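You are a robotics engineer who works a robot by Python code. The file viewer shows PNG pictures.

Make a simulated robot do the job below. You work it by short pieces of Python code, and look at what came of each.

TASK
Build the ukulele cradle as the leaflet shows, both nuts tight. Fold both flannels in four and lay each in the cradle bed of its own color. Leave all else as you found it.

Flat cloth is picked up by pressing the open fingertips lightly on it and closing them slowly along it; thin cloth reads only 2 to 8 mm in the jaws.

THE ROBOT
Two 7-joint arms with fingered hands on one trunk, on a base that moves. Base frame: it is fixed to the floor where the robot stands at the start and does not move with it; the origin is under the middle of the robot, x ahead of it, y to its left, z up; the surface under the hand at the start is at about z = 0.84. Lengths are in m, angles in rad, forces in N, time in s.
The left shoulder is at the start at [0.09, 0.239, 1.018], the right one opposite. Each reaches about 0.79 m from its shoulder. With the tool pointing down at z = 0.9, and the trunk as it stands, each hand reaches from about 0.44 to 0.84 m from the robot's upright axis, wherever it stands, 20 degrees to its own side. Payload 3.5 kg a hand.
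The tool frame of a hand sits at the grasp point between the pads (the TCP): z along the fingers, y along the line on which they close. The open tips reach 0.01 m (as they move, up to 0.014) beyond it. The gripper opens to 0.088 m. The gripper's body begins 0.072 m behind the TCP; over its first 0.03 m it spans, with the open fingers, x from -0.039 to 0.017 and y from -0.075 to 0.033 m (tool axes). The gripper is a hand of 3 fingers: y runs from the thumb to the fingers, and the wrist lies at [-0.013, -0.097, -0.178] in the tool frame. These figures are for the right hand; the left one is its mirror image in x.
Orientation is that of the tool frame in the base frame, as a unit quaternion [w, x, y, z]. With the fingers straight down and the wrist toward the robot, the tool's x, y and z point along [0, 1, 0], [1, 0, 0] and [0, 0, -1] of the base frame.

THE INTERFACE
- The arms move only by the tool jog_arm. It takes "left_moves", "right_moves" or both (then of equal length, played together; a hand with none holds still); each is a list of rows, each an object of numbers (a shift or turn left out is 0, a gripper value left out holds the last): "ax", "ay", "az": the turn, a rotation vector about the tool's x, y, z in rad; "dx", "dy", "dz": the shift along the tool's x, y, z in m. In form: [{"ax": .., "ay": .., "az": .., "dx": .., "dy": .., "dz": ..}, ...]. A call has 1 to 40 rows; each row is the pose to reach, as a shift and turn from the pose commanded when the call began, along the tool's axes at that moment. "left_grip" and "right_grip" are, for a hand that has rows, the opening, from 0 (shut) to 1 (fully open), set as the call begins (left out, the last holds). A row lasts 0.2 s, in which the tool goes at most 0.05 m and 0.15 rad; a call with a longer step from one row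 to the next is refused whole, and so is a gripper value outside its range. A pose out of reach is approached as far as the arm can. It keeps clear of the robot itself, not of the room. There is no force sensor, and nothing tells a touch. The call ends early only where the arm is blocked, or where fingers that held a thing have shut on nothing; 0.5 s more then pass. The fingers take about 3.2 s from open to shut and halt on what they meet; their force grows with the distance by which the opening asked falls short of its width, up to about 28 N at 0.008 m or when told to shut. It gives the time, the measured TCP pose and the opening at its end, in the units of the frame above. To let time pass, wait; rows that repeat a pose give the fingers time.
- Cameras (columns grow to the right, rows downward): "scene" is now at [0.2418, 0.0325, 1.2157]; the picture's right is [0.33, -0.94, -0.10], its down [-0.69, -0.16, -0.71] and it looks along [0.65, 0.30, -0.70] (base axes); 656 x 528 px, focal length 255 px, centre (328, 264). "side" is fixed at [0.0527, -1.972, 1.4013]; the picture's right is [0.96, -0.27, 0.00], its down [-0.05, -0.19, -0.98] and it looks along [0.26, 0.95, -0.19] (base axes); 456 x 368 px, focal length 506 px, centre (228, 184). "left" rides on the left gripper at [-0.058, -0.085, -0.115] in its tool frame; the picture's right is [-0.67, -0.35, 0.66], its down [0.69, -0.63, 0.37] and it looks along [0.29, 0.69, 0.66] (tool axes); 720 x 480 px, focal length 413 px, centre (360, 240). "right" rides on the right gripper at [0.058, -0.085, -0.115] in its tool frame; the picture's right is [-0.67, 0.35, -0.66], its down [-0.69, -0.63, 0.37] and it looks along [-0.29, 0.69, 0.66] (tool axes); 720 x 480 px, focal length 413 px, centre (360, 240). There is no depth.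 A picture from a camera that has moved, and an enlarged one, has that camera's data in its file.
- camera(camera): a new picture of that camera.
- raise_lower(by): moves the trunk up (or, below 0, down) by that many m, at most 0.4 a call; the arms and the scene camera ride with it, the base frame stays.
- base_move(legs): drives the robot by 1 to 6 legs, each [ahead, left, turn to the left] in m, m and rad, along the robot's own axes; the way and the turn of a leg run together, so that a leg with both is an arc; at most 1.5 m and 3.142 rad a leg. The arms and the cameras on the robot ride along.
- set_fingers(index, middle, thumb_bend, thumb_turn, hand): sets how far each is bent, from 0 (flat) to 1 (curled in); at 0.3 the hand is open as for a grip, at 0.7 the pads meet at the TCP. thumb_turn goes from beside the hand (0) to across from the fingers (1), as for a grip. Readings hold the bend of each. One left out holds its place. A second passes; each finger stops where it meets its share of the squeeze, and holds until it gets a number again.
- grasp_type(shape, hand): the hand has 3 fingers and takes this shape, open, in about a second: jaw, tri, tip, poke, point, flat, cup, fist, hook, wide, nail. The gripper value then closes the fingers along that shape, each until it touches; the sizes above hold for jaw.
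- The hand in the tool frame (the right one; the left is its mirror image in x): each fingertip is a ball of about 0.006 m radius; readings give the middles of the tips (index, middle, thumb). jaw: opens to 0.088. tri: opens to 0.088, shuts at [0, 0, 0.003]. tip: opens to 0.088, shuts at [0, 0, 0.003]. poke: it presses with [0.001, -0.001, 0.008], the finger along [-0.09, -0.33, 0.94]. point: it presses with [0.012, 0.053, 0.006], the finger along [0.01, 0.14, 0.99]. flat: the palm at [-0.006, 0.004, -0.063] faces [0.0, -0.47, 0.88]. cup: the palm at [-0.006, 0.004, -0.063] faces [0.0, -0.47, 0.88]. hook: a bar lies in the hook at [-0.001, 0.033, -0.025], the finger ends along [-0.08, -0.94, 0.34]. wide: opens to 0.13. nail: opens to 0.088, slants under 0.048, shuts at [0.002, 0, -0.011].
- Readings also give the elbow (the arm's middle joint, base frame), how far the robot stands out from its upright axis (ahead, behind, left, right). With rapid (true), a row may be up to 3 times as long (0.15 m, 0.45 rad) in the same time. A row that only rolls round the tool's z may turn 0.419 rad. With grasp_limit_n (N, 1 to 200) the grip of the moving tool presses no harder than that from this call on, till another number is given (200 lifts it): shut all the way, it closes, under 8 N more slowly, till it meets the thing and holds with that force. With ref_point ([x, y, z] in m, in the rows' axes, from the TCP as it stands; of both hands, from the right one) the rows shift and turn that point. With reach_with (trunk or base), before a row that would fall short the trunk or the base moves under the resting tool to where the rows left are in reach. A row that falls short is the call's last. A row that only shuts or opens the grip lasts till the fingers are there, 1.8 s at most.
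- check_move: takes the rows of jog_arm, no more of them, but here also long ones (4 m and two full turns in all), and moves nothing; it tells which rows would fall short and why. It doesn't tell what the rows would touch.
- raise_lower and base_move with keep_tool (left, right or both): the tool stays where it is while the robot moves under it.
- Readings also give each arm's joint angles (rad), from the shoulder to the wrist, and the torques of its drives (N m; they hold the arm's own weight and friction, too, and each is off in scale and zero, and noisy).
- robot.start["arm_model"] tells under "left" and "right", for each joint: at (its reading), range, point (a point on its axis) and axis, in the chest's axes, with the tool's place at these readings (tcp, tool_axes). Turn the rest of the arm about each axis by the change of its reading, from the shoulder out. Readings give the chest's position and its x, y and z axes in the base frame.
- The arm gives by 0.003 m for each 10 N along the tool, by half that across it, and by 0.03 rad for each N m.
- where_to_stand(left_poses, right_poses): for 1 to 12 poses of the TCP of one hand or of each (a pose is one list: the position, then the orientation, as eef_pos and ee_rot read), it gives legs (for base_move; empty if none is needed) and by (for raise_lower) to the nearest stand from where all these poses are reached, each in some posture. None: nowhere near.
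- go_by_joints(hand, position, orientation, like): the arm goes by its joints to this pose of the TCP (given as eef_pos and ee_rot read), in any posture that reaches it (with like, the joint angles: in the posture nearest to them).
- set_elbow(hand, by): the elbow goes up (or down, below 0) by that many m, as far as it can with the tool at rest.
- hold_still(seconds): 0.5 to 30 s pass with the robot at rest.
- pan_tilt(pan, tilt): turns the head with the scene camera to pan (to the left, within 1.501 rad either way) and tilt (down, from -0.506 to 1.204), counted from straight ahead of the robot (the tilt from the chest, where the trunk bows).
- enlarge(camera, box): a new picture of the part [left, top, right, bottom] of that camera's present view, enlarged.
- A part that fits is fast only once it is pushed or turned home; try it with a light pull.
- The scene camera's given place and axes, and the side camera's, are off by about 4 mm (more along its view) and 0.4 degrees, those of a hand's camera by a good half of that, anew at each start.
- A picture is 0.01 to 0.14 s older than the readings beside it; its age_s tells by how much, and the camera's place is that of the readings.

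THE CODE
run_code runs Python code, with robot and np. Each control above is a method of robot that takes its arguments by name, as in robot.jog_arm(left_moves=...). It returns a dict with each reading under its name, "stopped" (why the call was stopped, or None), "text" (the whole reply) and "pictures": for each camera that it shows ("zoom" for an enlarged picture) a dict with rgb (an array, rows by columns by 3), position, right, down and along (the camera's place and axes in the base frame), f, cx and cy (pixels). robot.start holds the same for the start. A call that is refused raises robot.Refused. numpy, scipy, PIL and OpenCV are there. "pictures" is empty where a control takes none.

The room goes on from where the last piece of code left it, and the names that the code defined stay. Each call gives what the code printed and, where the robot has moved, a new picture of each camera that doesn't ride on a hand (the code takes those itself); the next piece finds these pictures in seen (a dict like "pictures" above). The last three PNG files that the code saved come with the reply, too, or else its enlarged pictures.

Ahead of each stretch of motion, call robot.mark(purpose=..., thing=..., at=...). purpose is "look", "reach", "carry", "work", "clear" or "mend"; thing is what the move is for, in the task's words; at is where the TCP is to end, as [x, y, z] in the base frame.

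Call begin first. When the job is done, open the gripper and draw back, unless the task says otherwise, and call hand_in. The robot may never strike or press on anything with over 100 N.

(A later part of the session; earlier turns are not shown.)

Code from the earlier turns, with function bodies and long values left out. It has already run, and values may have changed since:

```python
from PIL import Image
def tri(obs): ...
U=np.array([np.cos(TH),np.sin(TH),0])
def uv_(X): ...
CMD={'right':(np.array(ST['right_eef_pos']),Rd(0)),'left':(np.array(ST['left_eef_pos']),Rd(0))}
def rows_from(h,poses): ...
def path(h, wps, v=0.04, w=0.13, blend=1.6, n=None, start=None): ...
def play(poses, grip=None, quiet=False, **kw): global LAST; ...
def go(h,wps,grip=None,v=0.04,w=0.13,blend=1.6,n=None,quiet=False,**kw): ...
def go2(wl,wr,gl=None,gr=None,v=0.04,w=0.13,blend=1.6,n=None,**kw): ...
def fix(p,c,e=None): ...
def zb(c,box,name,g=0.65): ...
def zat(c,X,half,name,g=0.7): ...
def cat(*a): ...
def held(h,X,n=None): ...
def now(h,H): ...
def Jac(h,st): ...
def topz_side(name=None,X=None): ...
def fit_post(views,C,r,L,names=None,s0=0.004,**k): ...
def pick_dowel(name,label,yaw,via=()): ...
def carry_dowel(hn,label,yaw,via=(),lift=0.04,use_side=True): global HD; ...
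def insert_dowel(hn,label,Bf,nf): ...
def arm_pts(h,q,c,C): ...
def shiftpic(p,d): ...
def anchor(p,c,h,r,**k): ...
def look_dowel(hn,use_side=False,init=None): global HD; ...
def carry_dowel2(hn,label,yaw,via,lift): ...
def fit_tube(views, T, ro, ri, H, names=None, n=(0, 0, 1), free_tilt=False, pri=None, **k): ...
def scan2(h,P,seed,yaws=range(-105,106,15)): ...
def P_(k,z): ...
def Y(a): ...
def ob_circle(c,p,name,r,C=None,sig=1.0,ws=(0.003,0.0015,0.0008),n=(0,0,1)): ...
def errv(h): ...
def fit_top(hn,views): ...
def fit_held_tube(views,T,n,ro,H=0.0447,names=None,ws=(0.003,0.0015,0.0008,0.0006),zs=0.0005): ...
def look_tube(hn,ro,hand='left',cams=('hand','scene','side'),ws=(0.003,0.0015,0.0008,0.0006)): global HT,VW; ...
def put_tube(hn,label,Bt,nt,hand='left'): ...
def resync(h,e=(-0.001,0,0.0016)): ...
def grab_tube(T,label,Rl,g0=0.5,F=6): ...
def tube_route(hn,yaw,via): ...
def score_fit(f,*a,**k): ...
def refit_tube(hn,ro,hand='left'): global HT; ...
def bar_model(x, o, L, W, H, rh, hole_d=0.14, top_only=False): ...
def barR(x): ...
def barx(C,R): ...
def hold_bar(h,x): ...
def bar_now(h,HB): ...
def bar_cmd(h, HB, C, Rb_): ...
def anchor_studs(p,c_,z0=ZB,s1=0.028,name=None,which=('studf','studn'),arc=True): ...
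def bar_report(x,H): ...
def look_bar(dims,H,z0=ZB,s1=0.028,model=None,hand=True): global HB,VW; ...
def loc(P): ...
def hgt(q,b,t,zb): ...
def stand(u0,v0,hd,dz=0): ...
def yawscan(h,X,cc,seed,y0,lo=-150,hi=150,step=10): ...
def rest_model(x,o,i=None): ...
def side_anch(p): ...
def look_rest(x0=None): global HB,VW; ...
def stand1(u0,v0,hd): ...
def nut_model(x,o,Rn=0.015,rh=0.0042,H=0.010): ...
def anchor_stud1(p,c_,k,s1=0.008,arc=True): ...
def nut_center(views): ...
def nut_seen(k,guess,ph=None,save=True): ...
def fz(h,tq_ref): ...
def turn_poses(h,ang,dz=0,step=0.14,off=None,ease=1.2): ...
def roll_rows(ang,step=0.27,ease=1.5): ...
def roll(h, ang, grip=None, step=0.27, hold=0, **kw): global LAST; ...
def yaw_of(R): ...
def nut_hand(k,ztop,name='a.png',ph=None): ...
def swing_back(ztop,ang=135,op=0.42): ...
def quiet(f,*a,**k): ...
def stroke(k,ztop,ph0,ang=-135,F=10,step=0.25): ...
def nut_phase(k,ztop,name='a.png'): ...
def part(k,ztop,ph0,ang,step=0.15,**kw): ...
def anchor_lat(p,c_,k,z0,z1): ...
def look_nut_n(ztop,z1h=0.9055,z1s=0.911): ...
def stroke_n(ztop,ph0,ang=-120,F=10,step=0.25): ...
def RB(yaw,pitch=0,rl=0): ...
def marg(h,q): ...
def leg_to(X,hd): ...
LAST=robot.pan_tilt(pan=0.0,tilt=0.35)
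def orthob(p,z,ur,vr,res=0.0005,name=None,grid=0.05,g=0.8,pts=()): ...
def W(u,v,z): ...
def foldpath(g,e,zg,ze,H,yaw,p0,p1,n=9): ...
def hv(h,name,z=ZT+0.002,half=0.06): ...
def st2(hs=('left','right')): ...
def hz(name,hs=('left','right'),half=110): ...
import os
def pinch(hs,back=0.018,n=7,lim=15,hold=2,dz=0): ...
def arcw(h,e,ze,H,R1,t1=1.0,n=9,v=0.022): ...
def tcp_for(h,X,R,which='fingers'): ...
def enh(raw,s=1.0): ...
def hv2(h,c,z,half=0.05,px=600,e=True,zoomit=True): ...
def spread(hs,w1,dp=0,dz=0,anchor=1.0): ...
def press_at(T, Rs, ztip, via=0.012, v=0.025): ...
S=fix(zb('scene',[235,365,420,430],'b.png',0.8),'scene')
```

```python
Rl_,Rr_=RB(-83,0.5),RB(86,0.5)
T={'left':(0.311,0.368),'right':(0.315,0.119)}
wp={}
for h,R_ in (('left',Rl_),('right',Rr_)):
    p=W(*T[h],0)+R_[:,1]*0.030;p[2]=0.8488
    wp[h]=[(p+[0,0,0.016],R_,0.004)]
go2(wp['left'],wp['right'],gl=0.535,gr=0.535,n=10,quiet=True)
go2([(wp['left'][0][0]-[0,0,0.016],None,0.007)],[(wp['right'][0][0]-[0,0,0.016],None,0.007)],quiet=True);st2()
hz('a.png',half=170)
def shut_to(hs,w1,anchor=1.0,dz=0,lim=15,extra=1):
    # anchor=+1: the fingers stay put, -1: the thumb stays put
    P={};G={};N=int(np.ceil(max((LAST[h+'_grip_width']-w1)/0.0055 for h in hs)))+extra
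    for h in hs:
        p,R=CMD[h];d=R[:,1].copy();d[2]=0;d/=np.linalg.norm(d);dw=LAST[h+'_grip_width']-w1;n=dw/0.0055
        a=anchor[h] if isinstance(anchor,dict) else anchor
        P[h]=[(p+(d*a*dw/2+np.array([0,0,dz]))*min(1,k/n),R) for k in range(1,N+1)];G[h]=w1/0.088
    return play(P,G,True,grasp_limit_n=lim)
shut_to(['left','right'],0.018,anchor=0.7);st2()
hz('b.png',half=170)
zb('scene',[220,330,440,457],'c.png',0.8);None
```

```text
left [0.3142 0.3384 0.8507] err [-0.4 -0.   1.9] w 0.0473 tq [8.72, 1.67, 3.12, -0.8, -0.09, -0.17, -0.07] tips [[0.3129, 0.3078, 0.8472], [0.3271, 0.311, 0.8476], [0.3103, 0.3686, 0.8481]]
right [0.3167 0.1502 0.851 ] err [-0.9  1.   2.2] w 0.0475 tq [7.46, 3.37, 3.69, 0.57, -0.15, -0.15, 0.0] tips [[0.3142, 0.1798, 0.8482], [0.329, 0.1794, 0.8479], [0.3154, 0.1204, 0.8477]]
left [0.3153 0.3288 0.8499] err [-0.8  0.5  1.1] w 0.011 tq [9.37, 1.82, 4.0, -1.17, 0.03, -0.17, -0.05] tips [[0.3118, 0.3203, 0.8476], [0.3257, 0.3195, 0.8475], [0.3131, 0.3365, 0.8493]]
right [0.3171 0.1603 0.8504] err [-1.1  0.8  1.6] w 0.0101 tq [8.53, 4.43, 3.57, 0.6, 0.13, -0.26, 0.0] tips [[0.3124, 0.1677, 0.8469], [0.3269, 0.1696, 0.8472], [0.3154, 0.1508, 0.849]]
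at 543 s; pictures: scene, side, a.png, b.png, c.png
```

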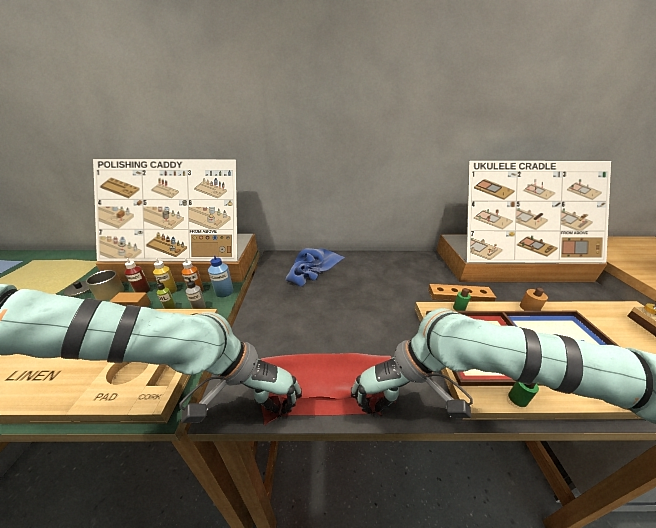

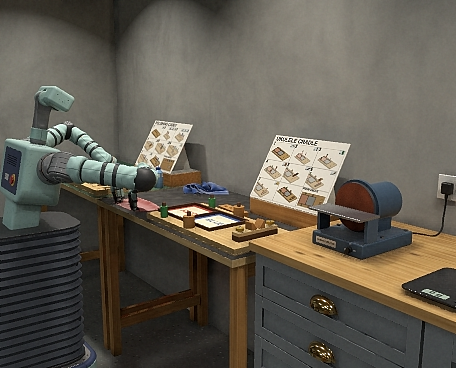

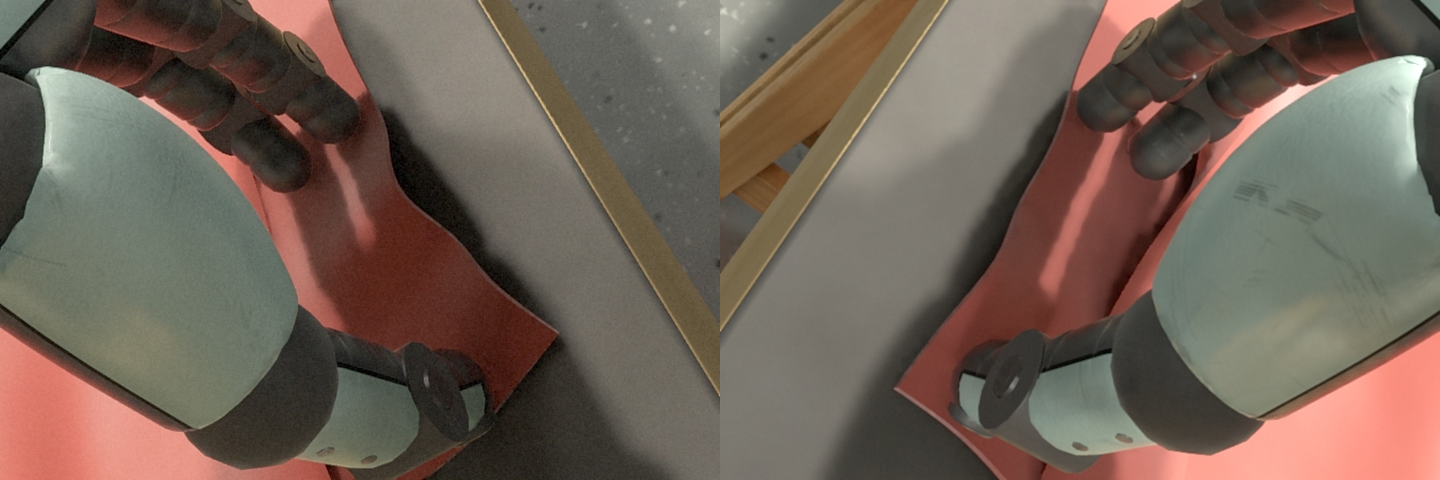

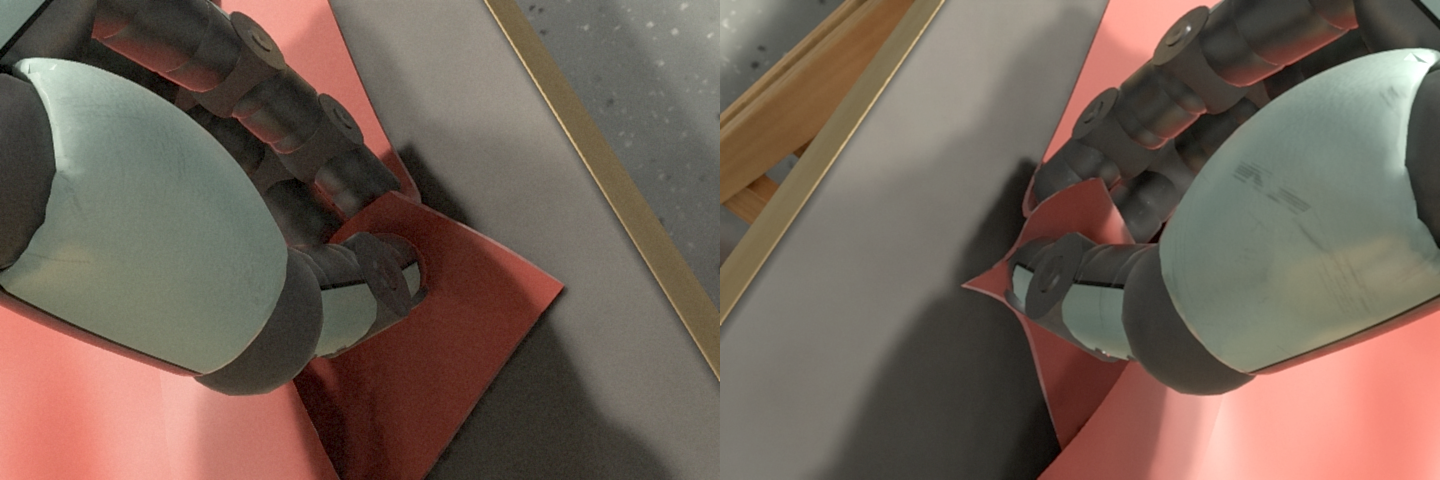

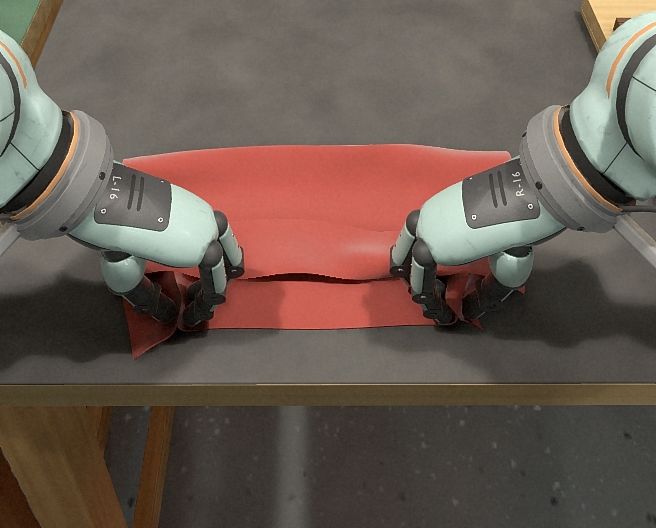

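```python
shut_to(['left','right'],0.0,anchor=0.3,dz=0.001,lim=8,extra=2);st2()
go2([(CMD['left'][0]+[0,0,0.05]+0.02*U,None,0.016)],[(CMD['right'][0]+[0,0,0.05]+0.02*U,None,0.016)],quiet=True);st2()
hz('b.png',half=200)
zb('scene',[220,320,440,447],'c.png',0.8);zat('side',W(0.36,0.245,0.87),45,'a.png');None
```

```text
left [0.3158 0.3273 0.8501] err [-0.6  0.8  0.3] w 0.0072 tq [10.32, 2.84, 4.35, -0.99, 0.02, 0.17, 0.0] tips [[0.3111, 0.3211, 0.8484], [0.3254, 0.3212, 0.8478], [0.3138, 0.3336, 0.8496]]
right [0.3176 0.162  0.8506] err [-0.7  1.   0.8] w 0.007 tq [8.1, 4.23, 3.84, 0.99, -0.02, -0.16, -0.04] tips [[0.3141, 0.1669, 0.8468], [0.3284, 0.1701, 0.8475], [0.3158, 0.1553, 0.8503]]
left [0.3359 0.3269 0.9001] err [-0.3  0.4  0.3] w 0.0067 tq [11.49, 3.44, 5.67, -1.48, 0.15, 0.29, -0.01] tips [[0.3312, 0.3207, 0.8984], [0.3455, 0.3207, 0.8978], [0.3352, 0.3316, 0.8989]]
right [0.3376 0.1613 0.9001] err [-0.5  0.4  0.3] w 0.0036 tq [9.5, 4.27, 5.13, 0.86, 0.13, 0.24, 0.01] tips [[0.334, 0.1662, 0.8964], [0.347, 0.1672, 0.8976], [0.3358, 0.155, 0.8976]]
at 546 s; pictures: scene, side, b.png, c.png, a.png
```

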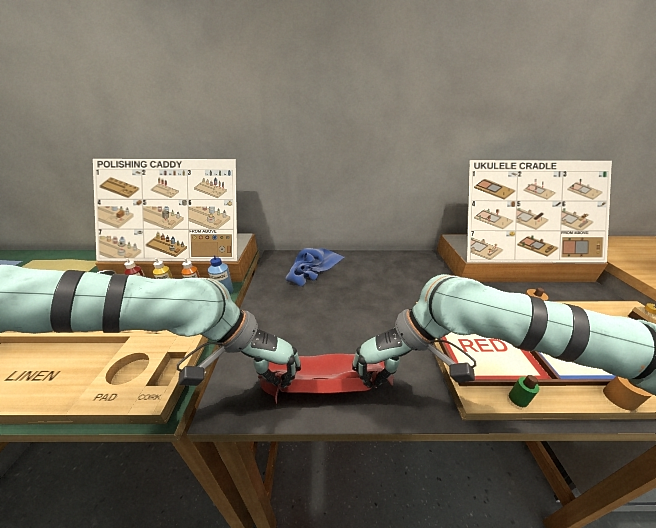

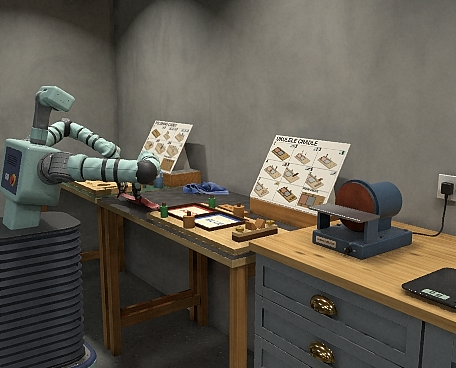

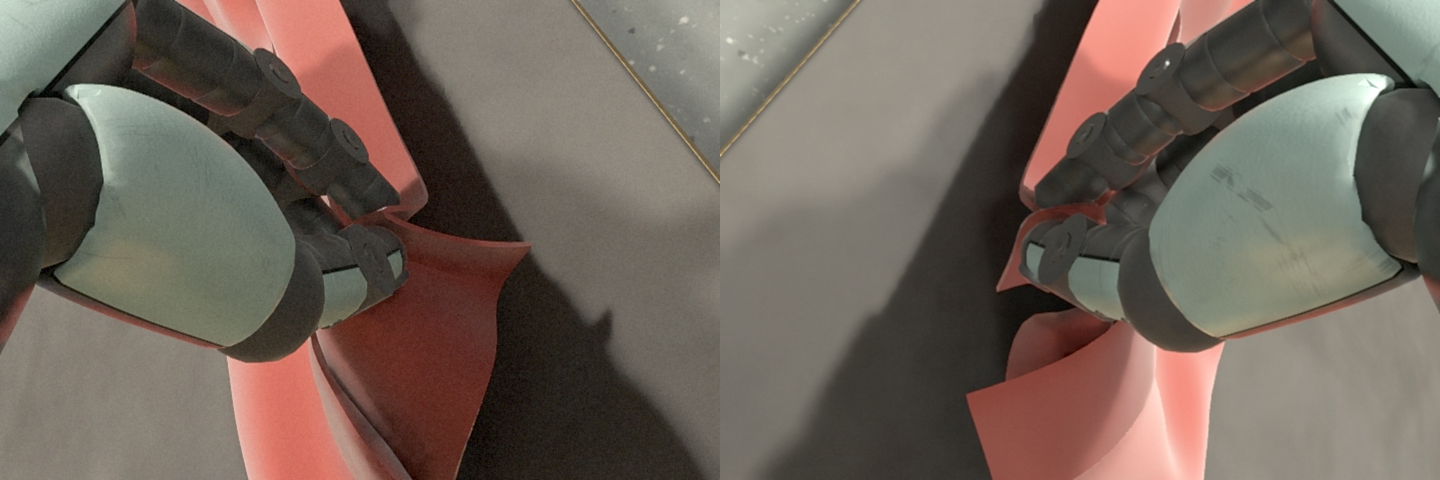

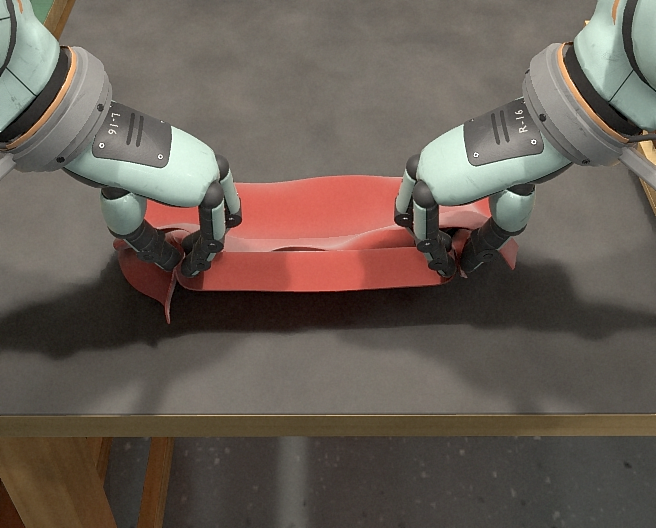

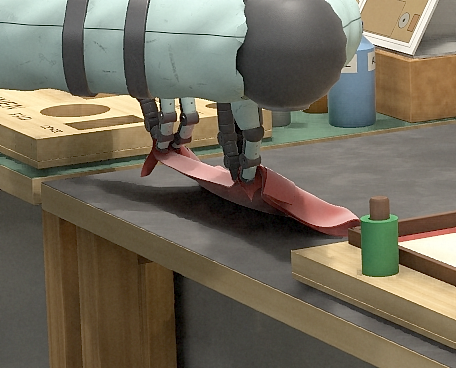

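```python
go2([(W(0.40,0.327,1.02),RB(-88,0),0.025),(W(0.39,0.327,1.135),None,0.025)],[(W(0.40,0.161,1.02),RB(88,0),0.025),(W(0.39,0.161,1.135),None,0.025)],quiet=True);st2()
print(LAST['left_joint angles'],LAST['right_joint angles'])
zb('scene',[190,170,470,400],'c.png',0.8);zat('side',W(0.39,0.245,1.0),70,'a.png');hz('b.png',half=340)
```

```text
left [0.3892 0.3278 1.135 ] err [-1.1  0.4  0. ] w 0.0067 tq [12.09, 3.51, 5.45, -1.77, 0.16, 0.39, -0.05] tips [[0.384, 0.322, 1.1333], [0.3981, 0.3224, 1.1334], [0.3888, 0.3326, 1.1338]]
right [0.3898 0.1623 1.1351] err [-0.6  1.1  0.1] w 0.0038 tq [10.82, 3.31, 4.82, -0.16, 0.19, 0.25, 0.05] tips [[0.3861, 0.167, 1.1313], [0.3996, 0.1677, 1.1325], [0.3883, 0.1558, 1.1327]]
[2.016, 1.047, -1.21, 1.438, 2.754, -1.614, -0.126] [1.92, 1.009, -1.044, 1.436, 2.684, -1.705, -0.033]
at 550 s; pictures: scene, side, c.png, a.png, b.png
```

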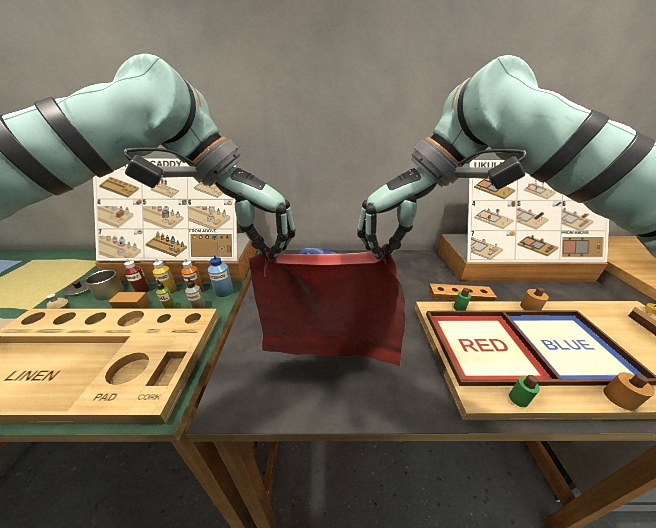

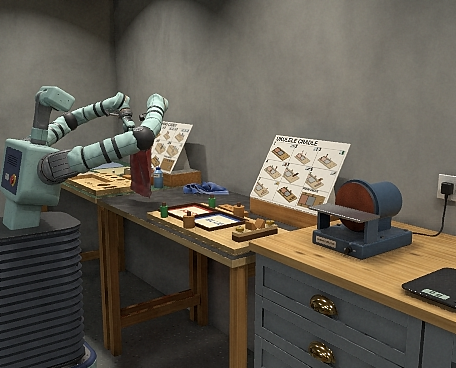

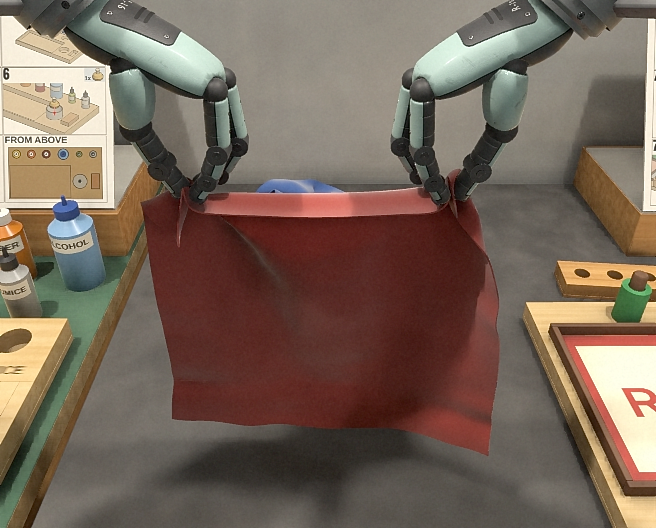

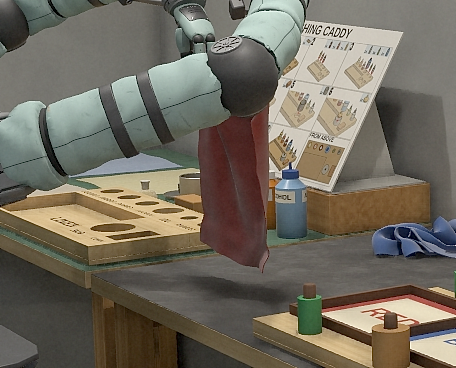

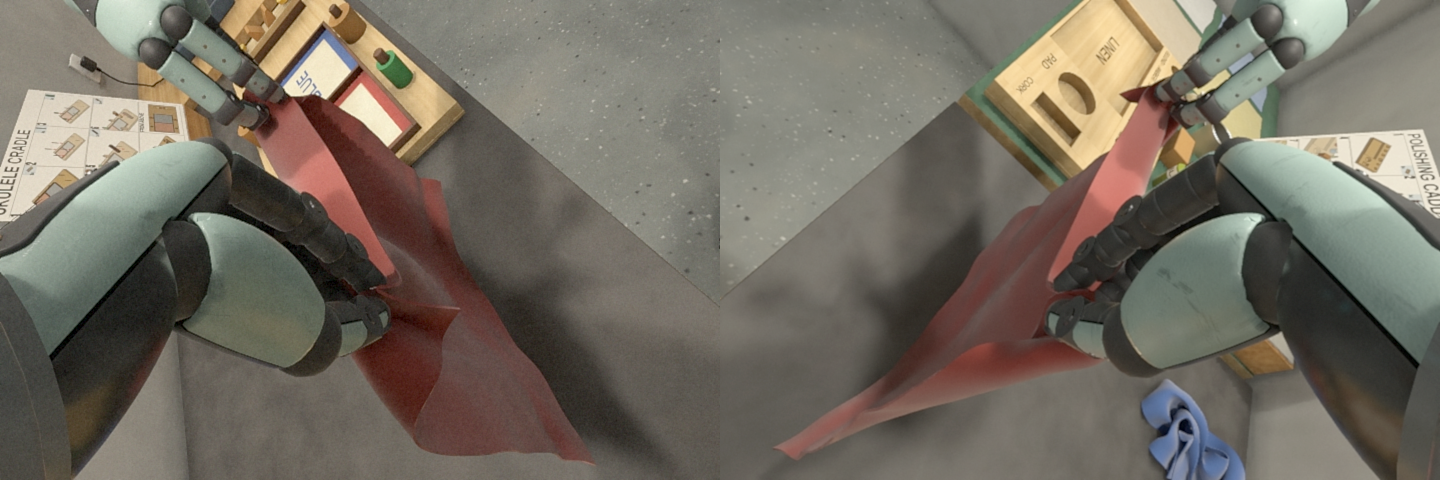

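```python
S=fix(zb('scene',[250,300,415,390],'a.png',0.55),'scene')
D=fix(zat('side',W(0.40,0.245,0.92),26,'b.png',0.55),'side')
Lp=fix(zat('left',W(0.40,0.33,0.88),110,'c.png',0.5),'left')
```

```text
at 550 s; pictures: a.png, b.png, c.png
```

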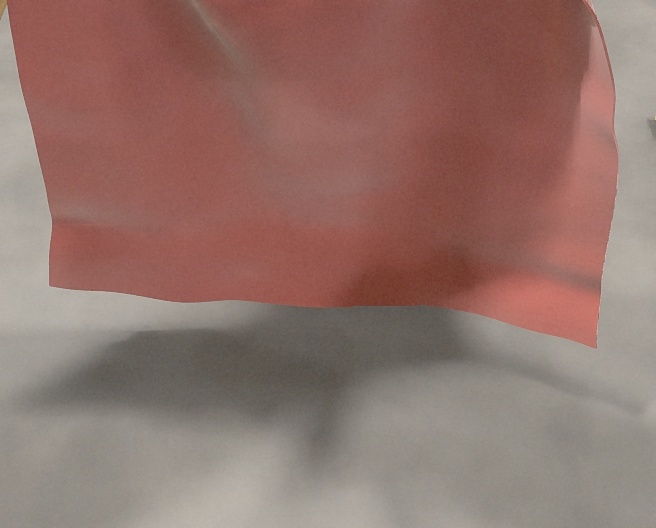

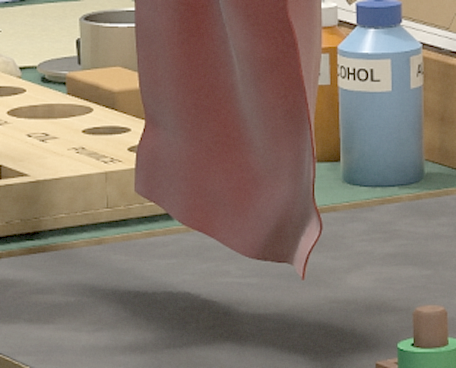

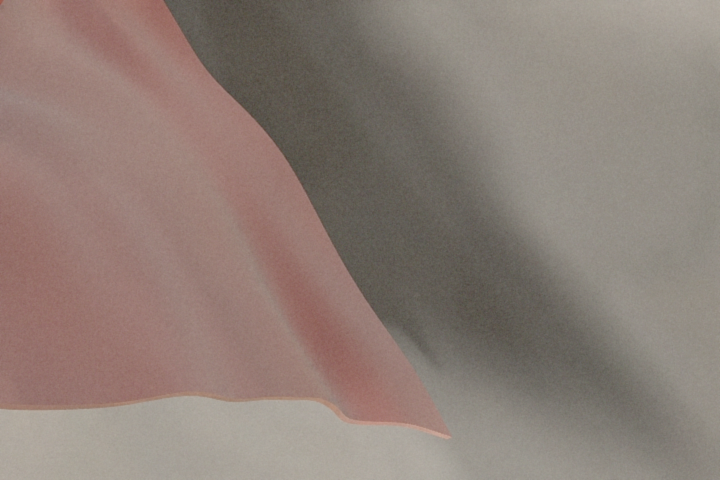

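```python
X,r=tri([(S,49,286),(D,135,190),(Lp,451,437)]);print(uv_(X),r)
X,r=tri([(S,597,348),(D,303,279)]);print(uv_(X),r)
X,r=tri([(S,52,218),(D,146,124)]);print(uv_(X),r)
```

```text
[0.406  0.3738 0.895 ] [0.0008 0.0005 0.0005]
[0.3679 0.106  0.8983] [0.0003 0.0003]
[0.4142 0.3702 0.9331] [0.0013 0.0013]
at 550 s; pictures: none, as the robot has not moved
```

```python
robot.mark(purpose='work',thing='red flannel',at=W(0.385,0.161,0.856).tolist())
def both(pts,vl,vr,v=0.02,Rl=None,Rr=None,**kw):
    return go2([(W(u,vl,z),Rl,v) for u,z in pts],[(W(u,vr,z),Rr,v) for u,z in pts],quiet=True,**kw)
both([(0.372,1.095),(0.385,1.08),(0.43,1.048),(0.525,0.955)],0.327,0.161,v=0.018);st2()
S=fix(zb('scene',[220,270,440,447],'c.png',0.8),'scene');zat('side',W(0.45,0.245,0.89),50,'a.png')
orthob(S,0.842,(0.30,0.58),(0.05,0.45),name='b.png');None
```

```text
left [0.5248 0.327  0.9553] err [-0.1 -0.1  0.3] w 0.0067 tq [15.88, 5.08, 4.25, 0.15, 0.31, 0.24, -0.02] tips [[0.5196, 0.3212, 0.9536], [0.5337, 0.3215, 0.9537], [0.5245, 0.3318, 0.9541]]
right [0.525  0.1615 0.9548] err [-0.2  0.4 -0.2] w 0.0038 tq [14.13, 3.31, 3.53, 0.96, 0.42, 0.07, -0.02] tips [[0.5213, 0.1662, 0.951], [0.5347, 0.1669, 0.9522], [0.5234, 0.155, 0.9524]]
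at 554 s; pictures: scene, side, c.png, a.png, b.png
```

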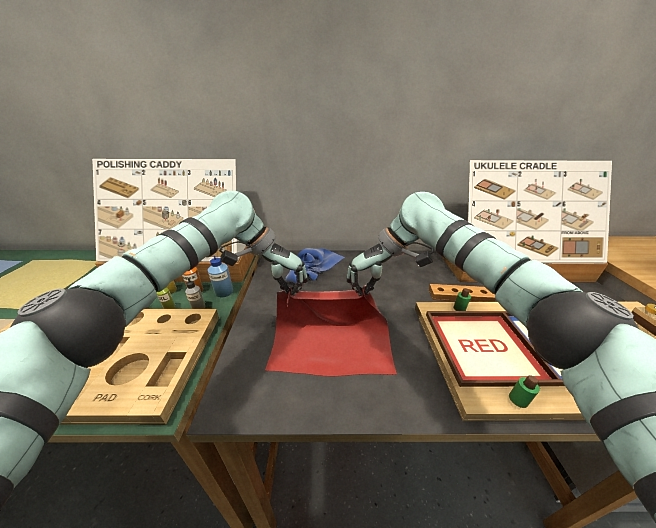

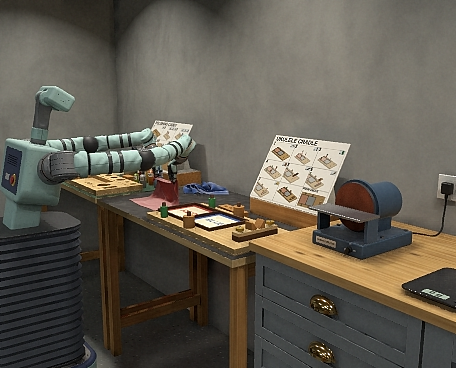

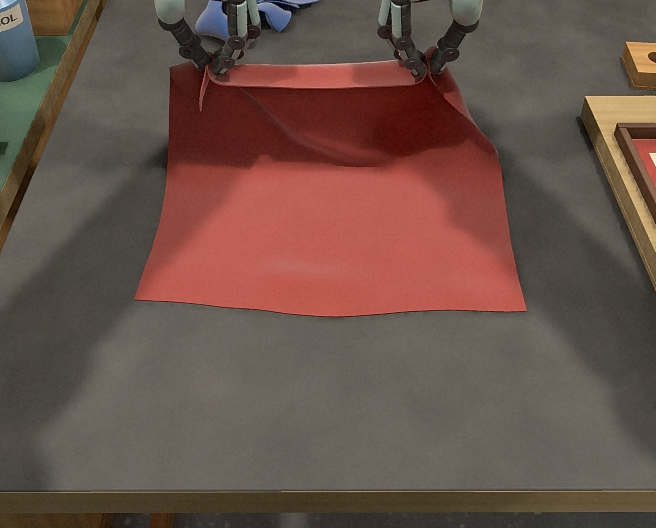

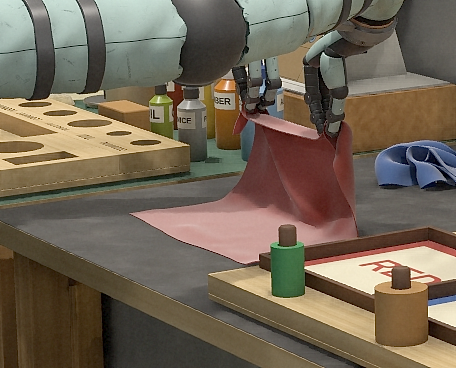

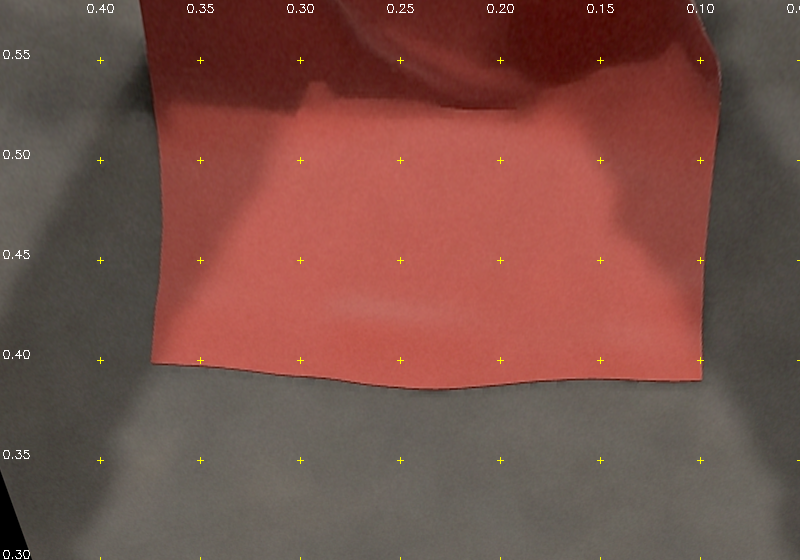

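```python
go2([(W(0.51,0.326,0.936),None,0.016),(W(0.445,0.322,0.888),None,0.016),(W(0.412,0.3205,0.866),None,0.012)],[(W(0.51,0.160,0.936),None,0.016),(W(0.443,0.156,0.888),None,0.016),(W(0.409,0.1545,0.866),None,0.012)],quiet=True);st2()
S=fix(zb('scene',[230,280,430,441],'c.png',0.8),'scene');zat('side',W(0.45,0.245,0.87),45,'a.png')
hz('b.png',half=260)
```

```text
left [0.4117 0.3202 0.8661] err [-0.2 -0.4  0.1] w 0.0067 tq [12.95, 4.68, 6.28, 0.24, 0.18, 0.24, -0.03] tips [[0.4064, 0.3145, 0.8644], [0.4205, 0.3148, 0.8645], [0.4113, 0.325, 0.8649]]
right [0.4084 0.1551 0.8661] err [-0.8  0.4  0.1] w 0.0038 tq [11.74, 3.99, 5.18, 0.62, 0.28, 0.14, 0.0] tips [[0.4047, 0.1598, 0.8623], [0.4181, 0.1606, 0.8635], [0.4069, 0.1487, 0.8637]]
at 558 s; pictures: scene, side, c.png, a.png, b.png
```

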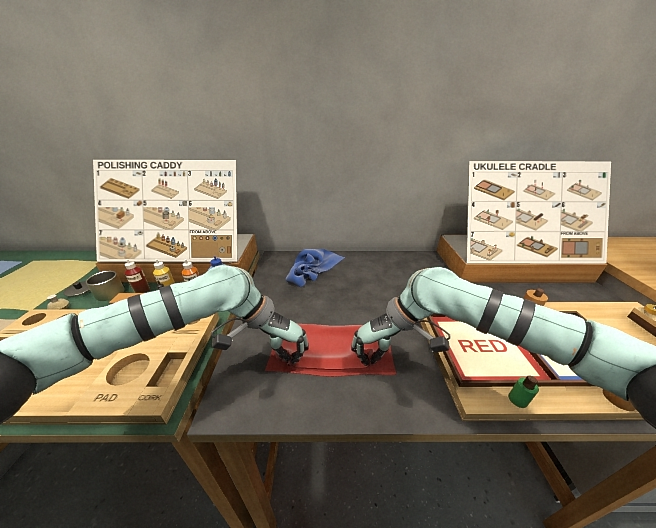

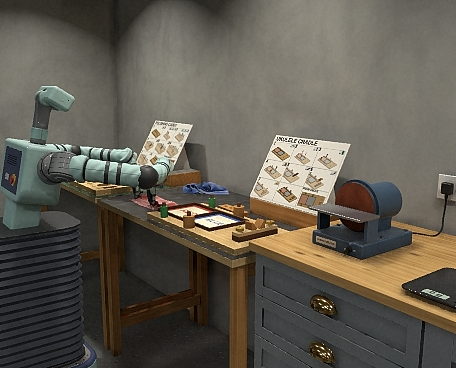

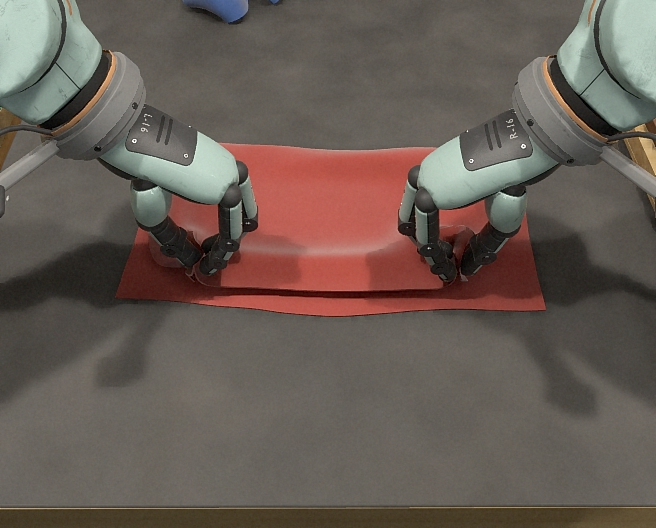

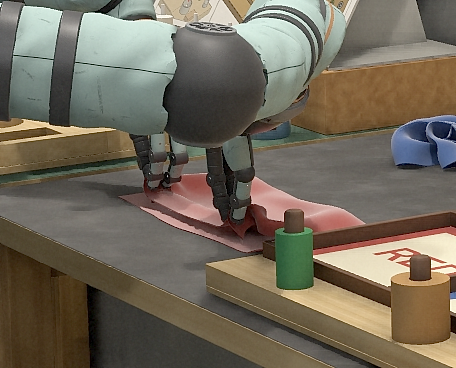

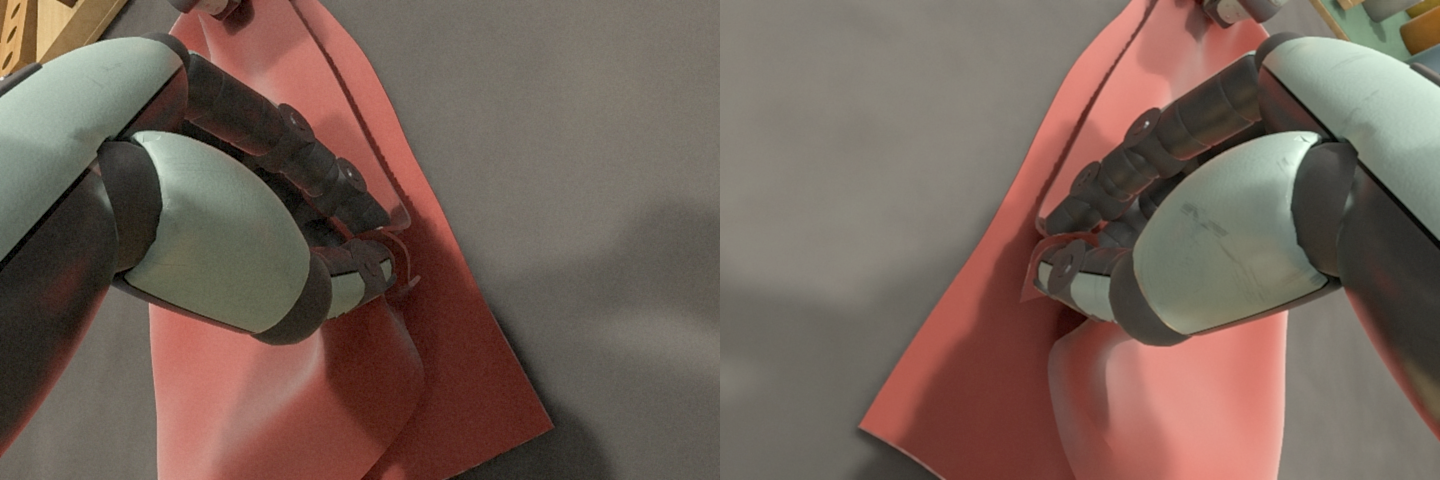

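```python
go2([(W(0.406,0.3195,0.8522),RB(-88,1.5),0.007)],[(W(0.403,0.1555,0.8522),RB(88,1.5),0.007)],quiet=True);st2()
hz('a.png',half=170)
spread(['left','right'],0.03,dp=0.8);st2()
hz('b.png',half=200)
S=fix(zb('scene',[240,310,420,400],'c.png',0.8),'scene')
```

```text
left [0.4057 0.3197 0.8527] err [-0.3  0.1  0.5] w 0.0067 tq [12.59, 4.43, 5.88, 0.35, 0.2, 0.26, -0.05] tips [[0.4005, 0.3139, 0.8511], [0.4146, 0.3142, 0.8513], [0.4054, 0.3244, 0.8514]]
right [0.4029 0.1563 0.8532] err [-0.4  0.7  1. ] w 0.0038 tq [10.39, 4.62, 4.42, 1.12, 0.2, -0.04, 0.06] tips [[0.3991, 0.1612, 0.8495], [0.4126, 0.1618, 0.8507], [0.4013, 0.1499, 0.8506]]
left [0.4055 0.3309 0.8524] err [ 0.  -0.2  0.2] w 0.0278 tq [12.77, 5.59, 5.87, 0.29, 0.24, 0.23, -0.02] tips [[0.4008, 0.3095, 0.8495], [0.4159, 0.3103, 0.8501], [0.4056, 0.3515, 0.848]]
right [0.4027 0.1436 0.8522] err [-0.3  1.2  0. ] w 0.03 tq [11.1, 4.41, 5.04, 0.88, 0.29, 0.15, 0.03] tips [[0.3985, 0.1644, 0.8495], [0.4134, 0.1639, 0.8497], [0.402, 0.1228, 0.8492]]
at 560 s; pictures: scene, side, a.png, b.png, c.png
```

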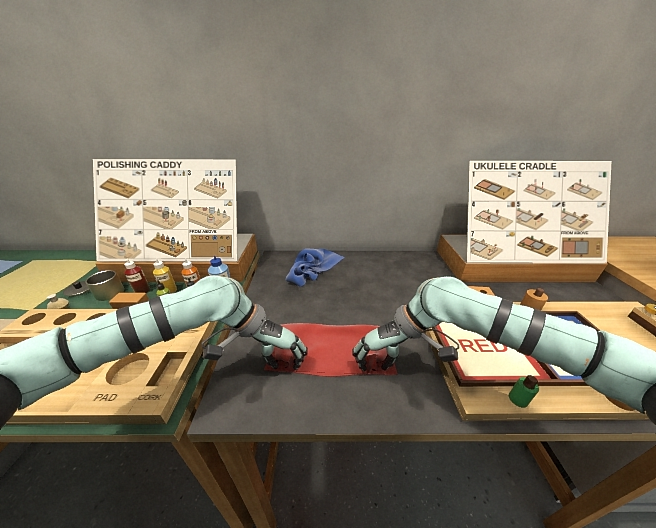

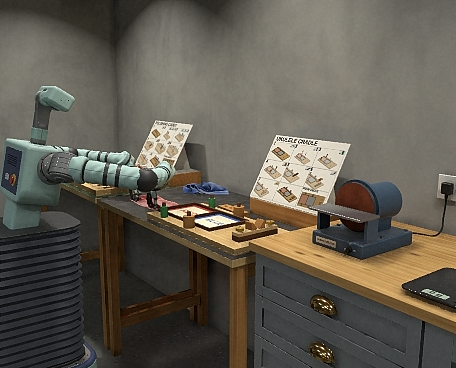

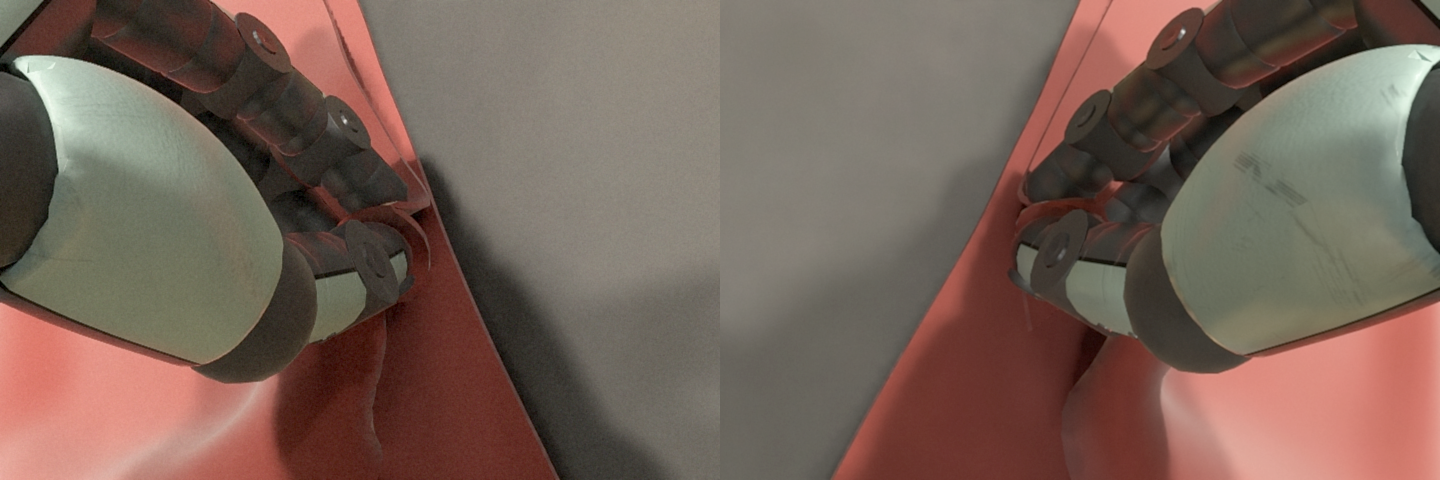

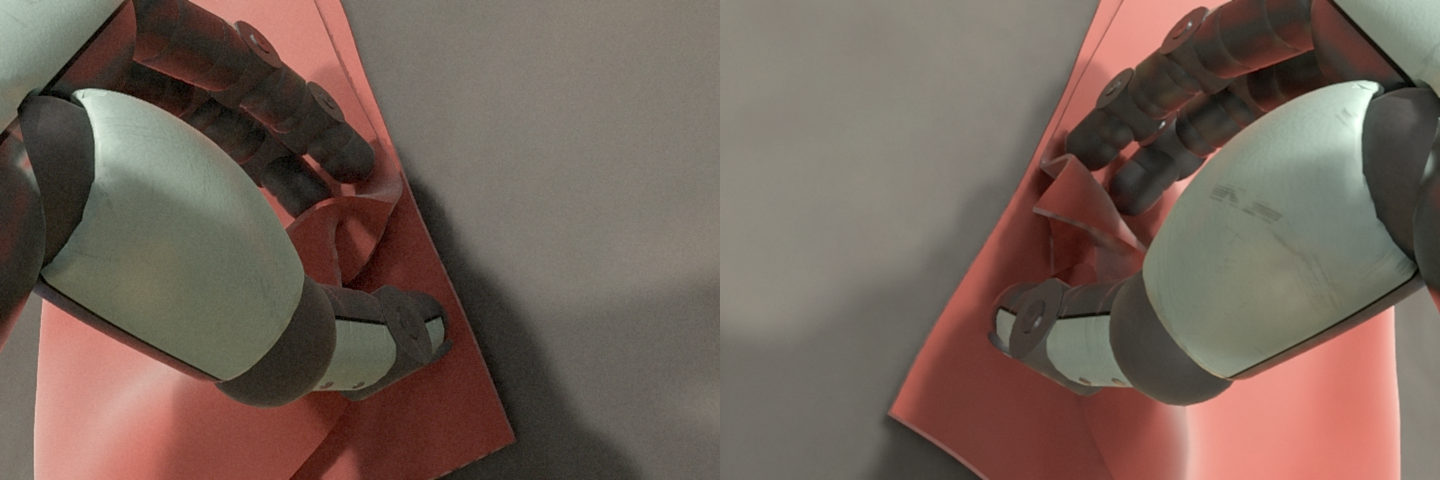

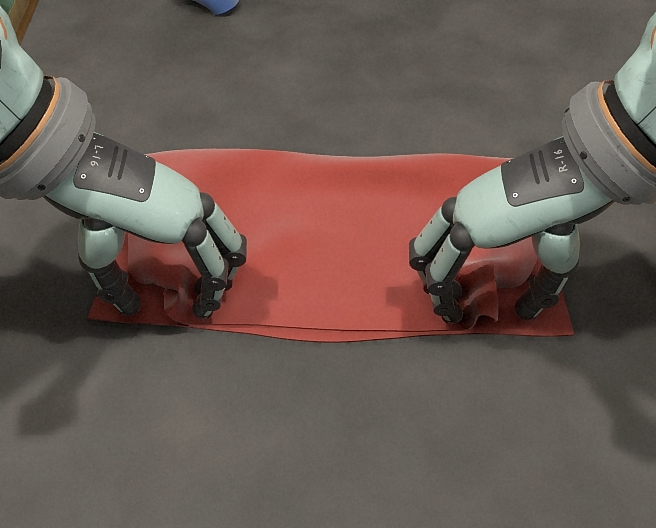

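```python
go2([(CMD['left'][0]+[0,0,0.04],None,0.016)],[(CMD['right'][0]+[0,0,0.04],None,0.016)],quiet=True);st2()
ims=[]
for h,v in (('left',0.34),('right',0.135)):
    zat(h,W(0.415,v,0.848),110,'t.png',0.6);ims.append(np.array(Image.open('t.png')))
Image.fromarray(np.hstack(ims)).save('b.png')
ims=[]
for v in (0.335,0.14):
    zat('scene',W(0.42,v,0.848),54.6,'t.png',0.6);ims.append(np.array(Image.open('t.png'))[130:400,150:500])
Image.fromarray(np.hstack(ims)).resize((1400,540),Image.BICUBIC).save('a.png');os.remove('t.png')
zat('side',W(0.43,0.23,0.86),30,'c.png');None
```

```text
left [0.4053 0.331  0.892 ] err [-0.2 -0.2 -0.2] w 0.0281 tq [13.37, 4.89, 6.65, -0.09, 0.32, 0.24, 0.01] tips [[0.4006, 0.3096, 0.8891], [0.4157, 0.3104, 0.8897], [0.4054, 0.3515, 0.8876]]
right [0.4025 0.1433 0.8923] err [-0.4  0.8  0.1] w 0.03 tq [10.74, 3.94, 5.42, 0.8, 0.32, 0.19, -0.02] tips [[0.3983, 0.164, 0.8896], [0.4132, 0.1636, 0.8898], [0.4018, 0.1225, 0.8893]]
at 562 s; pictures: scene, side, b.png, a.png, c.png
```

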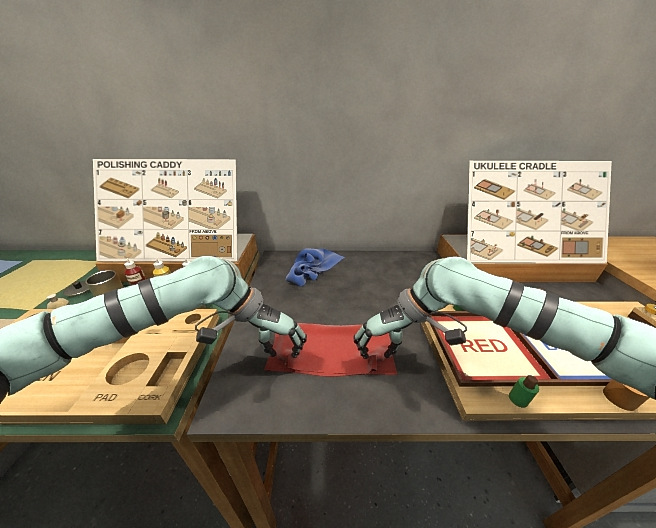

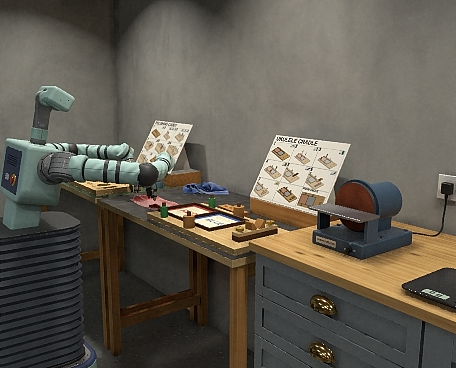

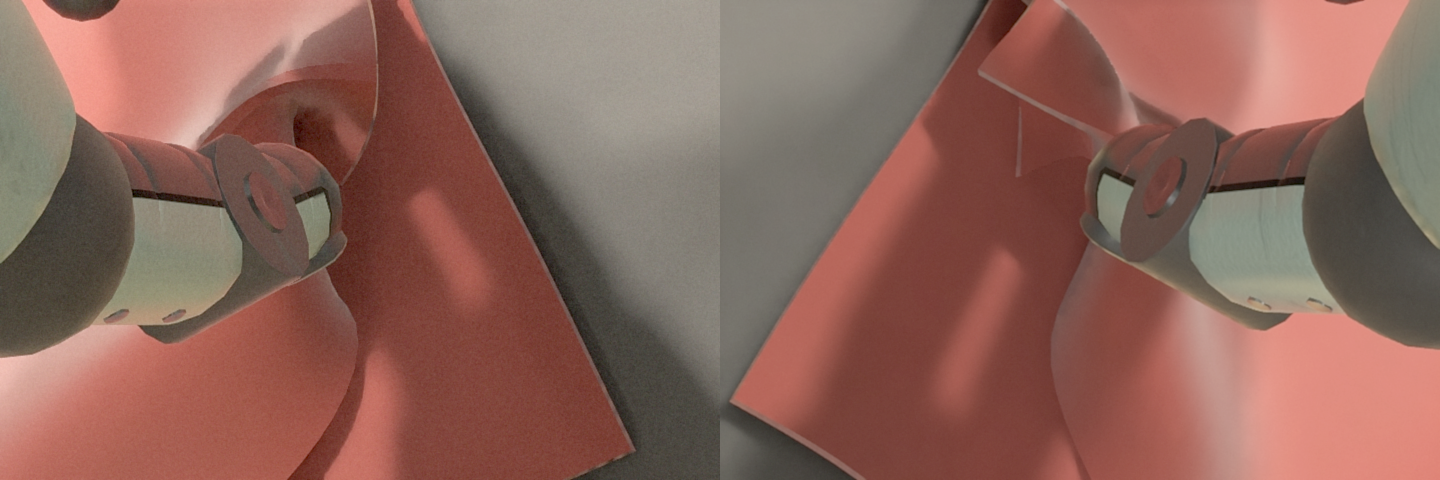

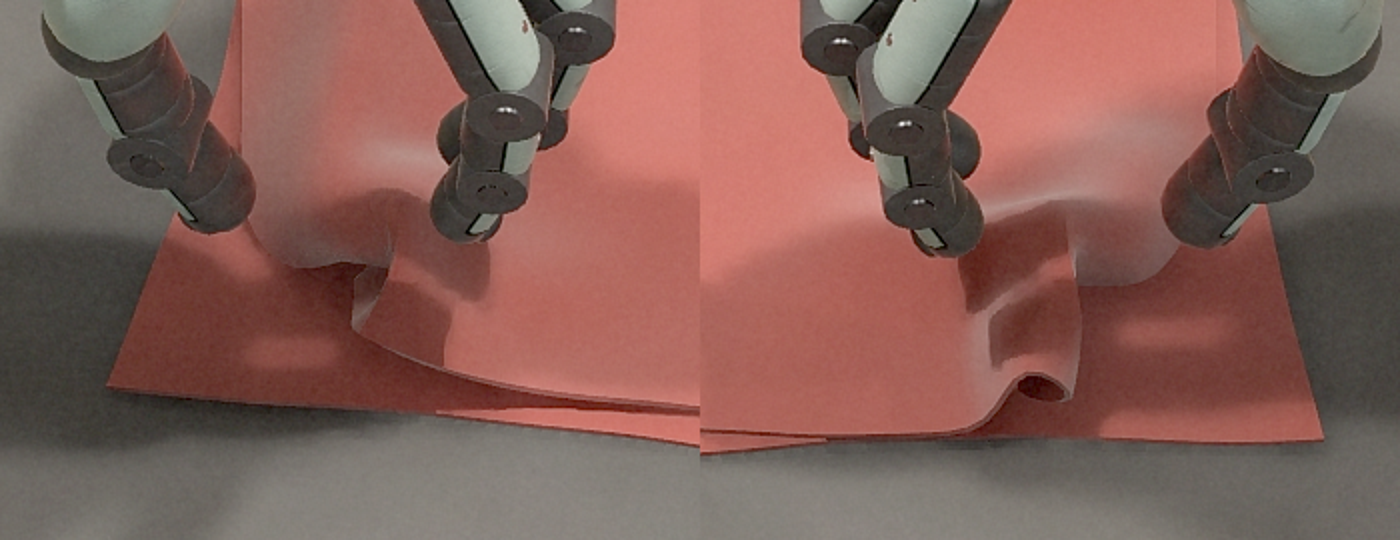

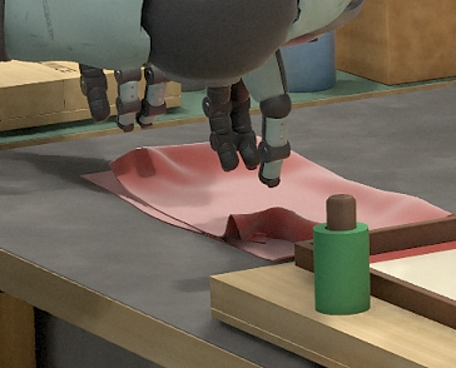

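```python
S=fix(zb('scene',[245,305,415,395],'t.png',0.8),'scene');os.remove('t.png')
orthob(S,0.843,(0.36,0.56),(0.07,0.41),res=0.0004,grid=0.02,name='a.png')
def check2(wl,wr,v=0.04,w=0.13):
    N=max(len(path('left',wl,v,w)),len(path('right',wr,v,w)))
    pl,pr=path('left',wl,v,w,n=N),path('right',wr,v,w,n=N)
    if N>40:
        ix=np.round(np.linspace(0,N-1,40)).astype(int);pl=[pl[i] for i in ix];pr=[pr[i] for i in ix]
    return robot.check_move(left_moves=rows_from('left',pl),right_moves=rows_from('right',pr))['text']
vm=0.236
wl=[(W(0.47,0.31,0.895),RB(-90,0.5)),(W(0.507,vm,0.875),None),(W(0.507,vm,0.85),None),(W(0.495,vm,1.05),None)]
wr=[(W(0.405,0.17,0.895),RB(90,0.5)),(W(0.41,vm,0.875),None),(W(0.41,vm,0.85),None),(W(0.398,vm,1.05),None)]
print(check2(wl,wr))
# bed corners
Sb=fix(zb('scene',[415,295,655,400],'b.png',0.8),'scene')
orthob(Sb,0.885,(0.30,0.60),(-0.40,0.02),res=0.0005,grid=0.02,name='c.png');None
```

```text
every row is in reach
left fingertips at the last pose, as now bent (base frame): [[0.377, 0.379, 1.046], [0.39, 0.384, 1.047], [0.366, 0.42, 1.047]]
right fingertips at the last pose, as now bent (base frame): [[0.271, 0.383, 1.047], [0.285, 0.389, 1.047], [0.292, 0.346, 1.048]]
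at 562 s; pictures: scene, side, a.png, b.png, c.png
```

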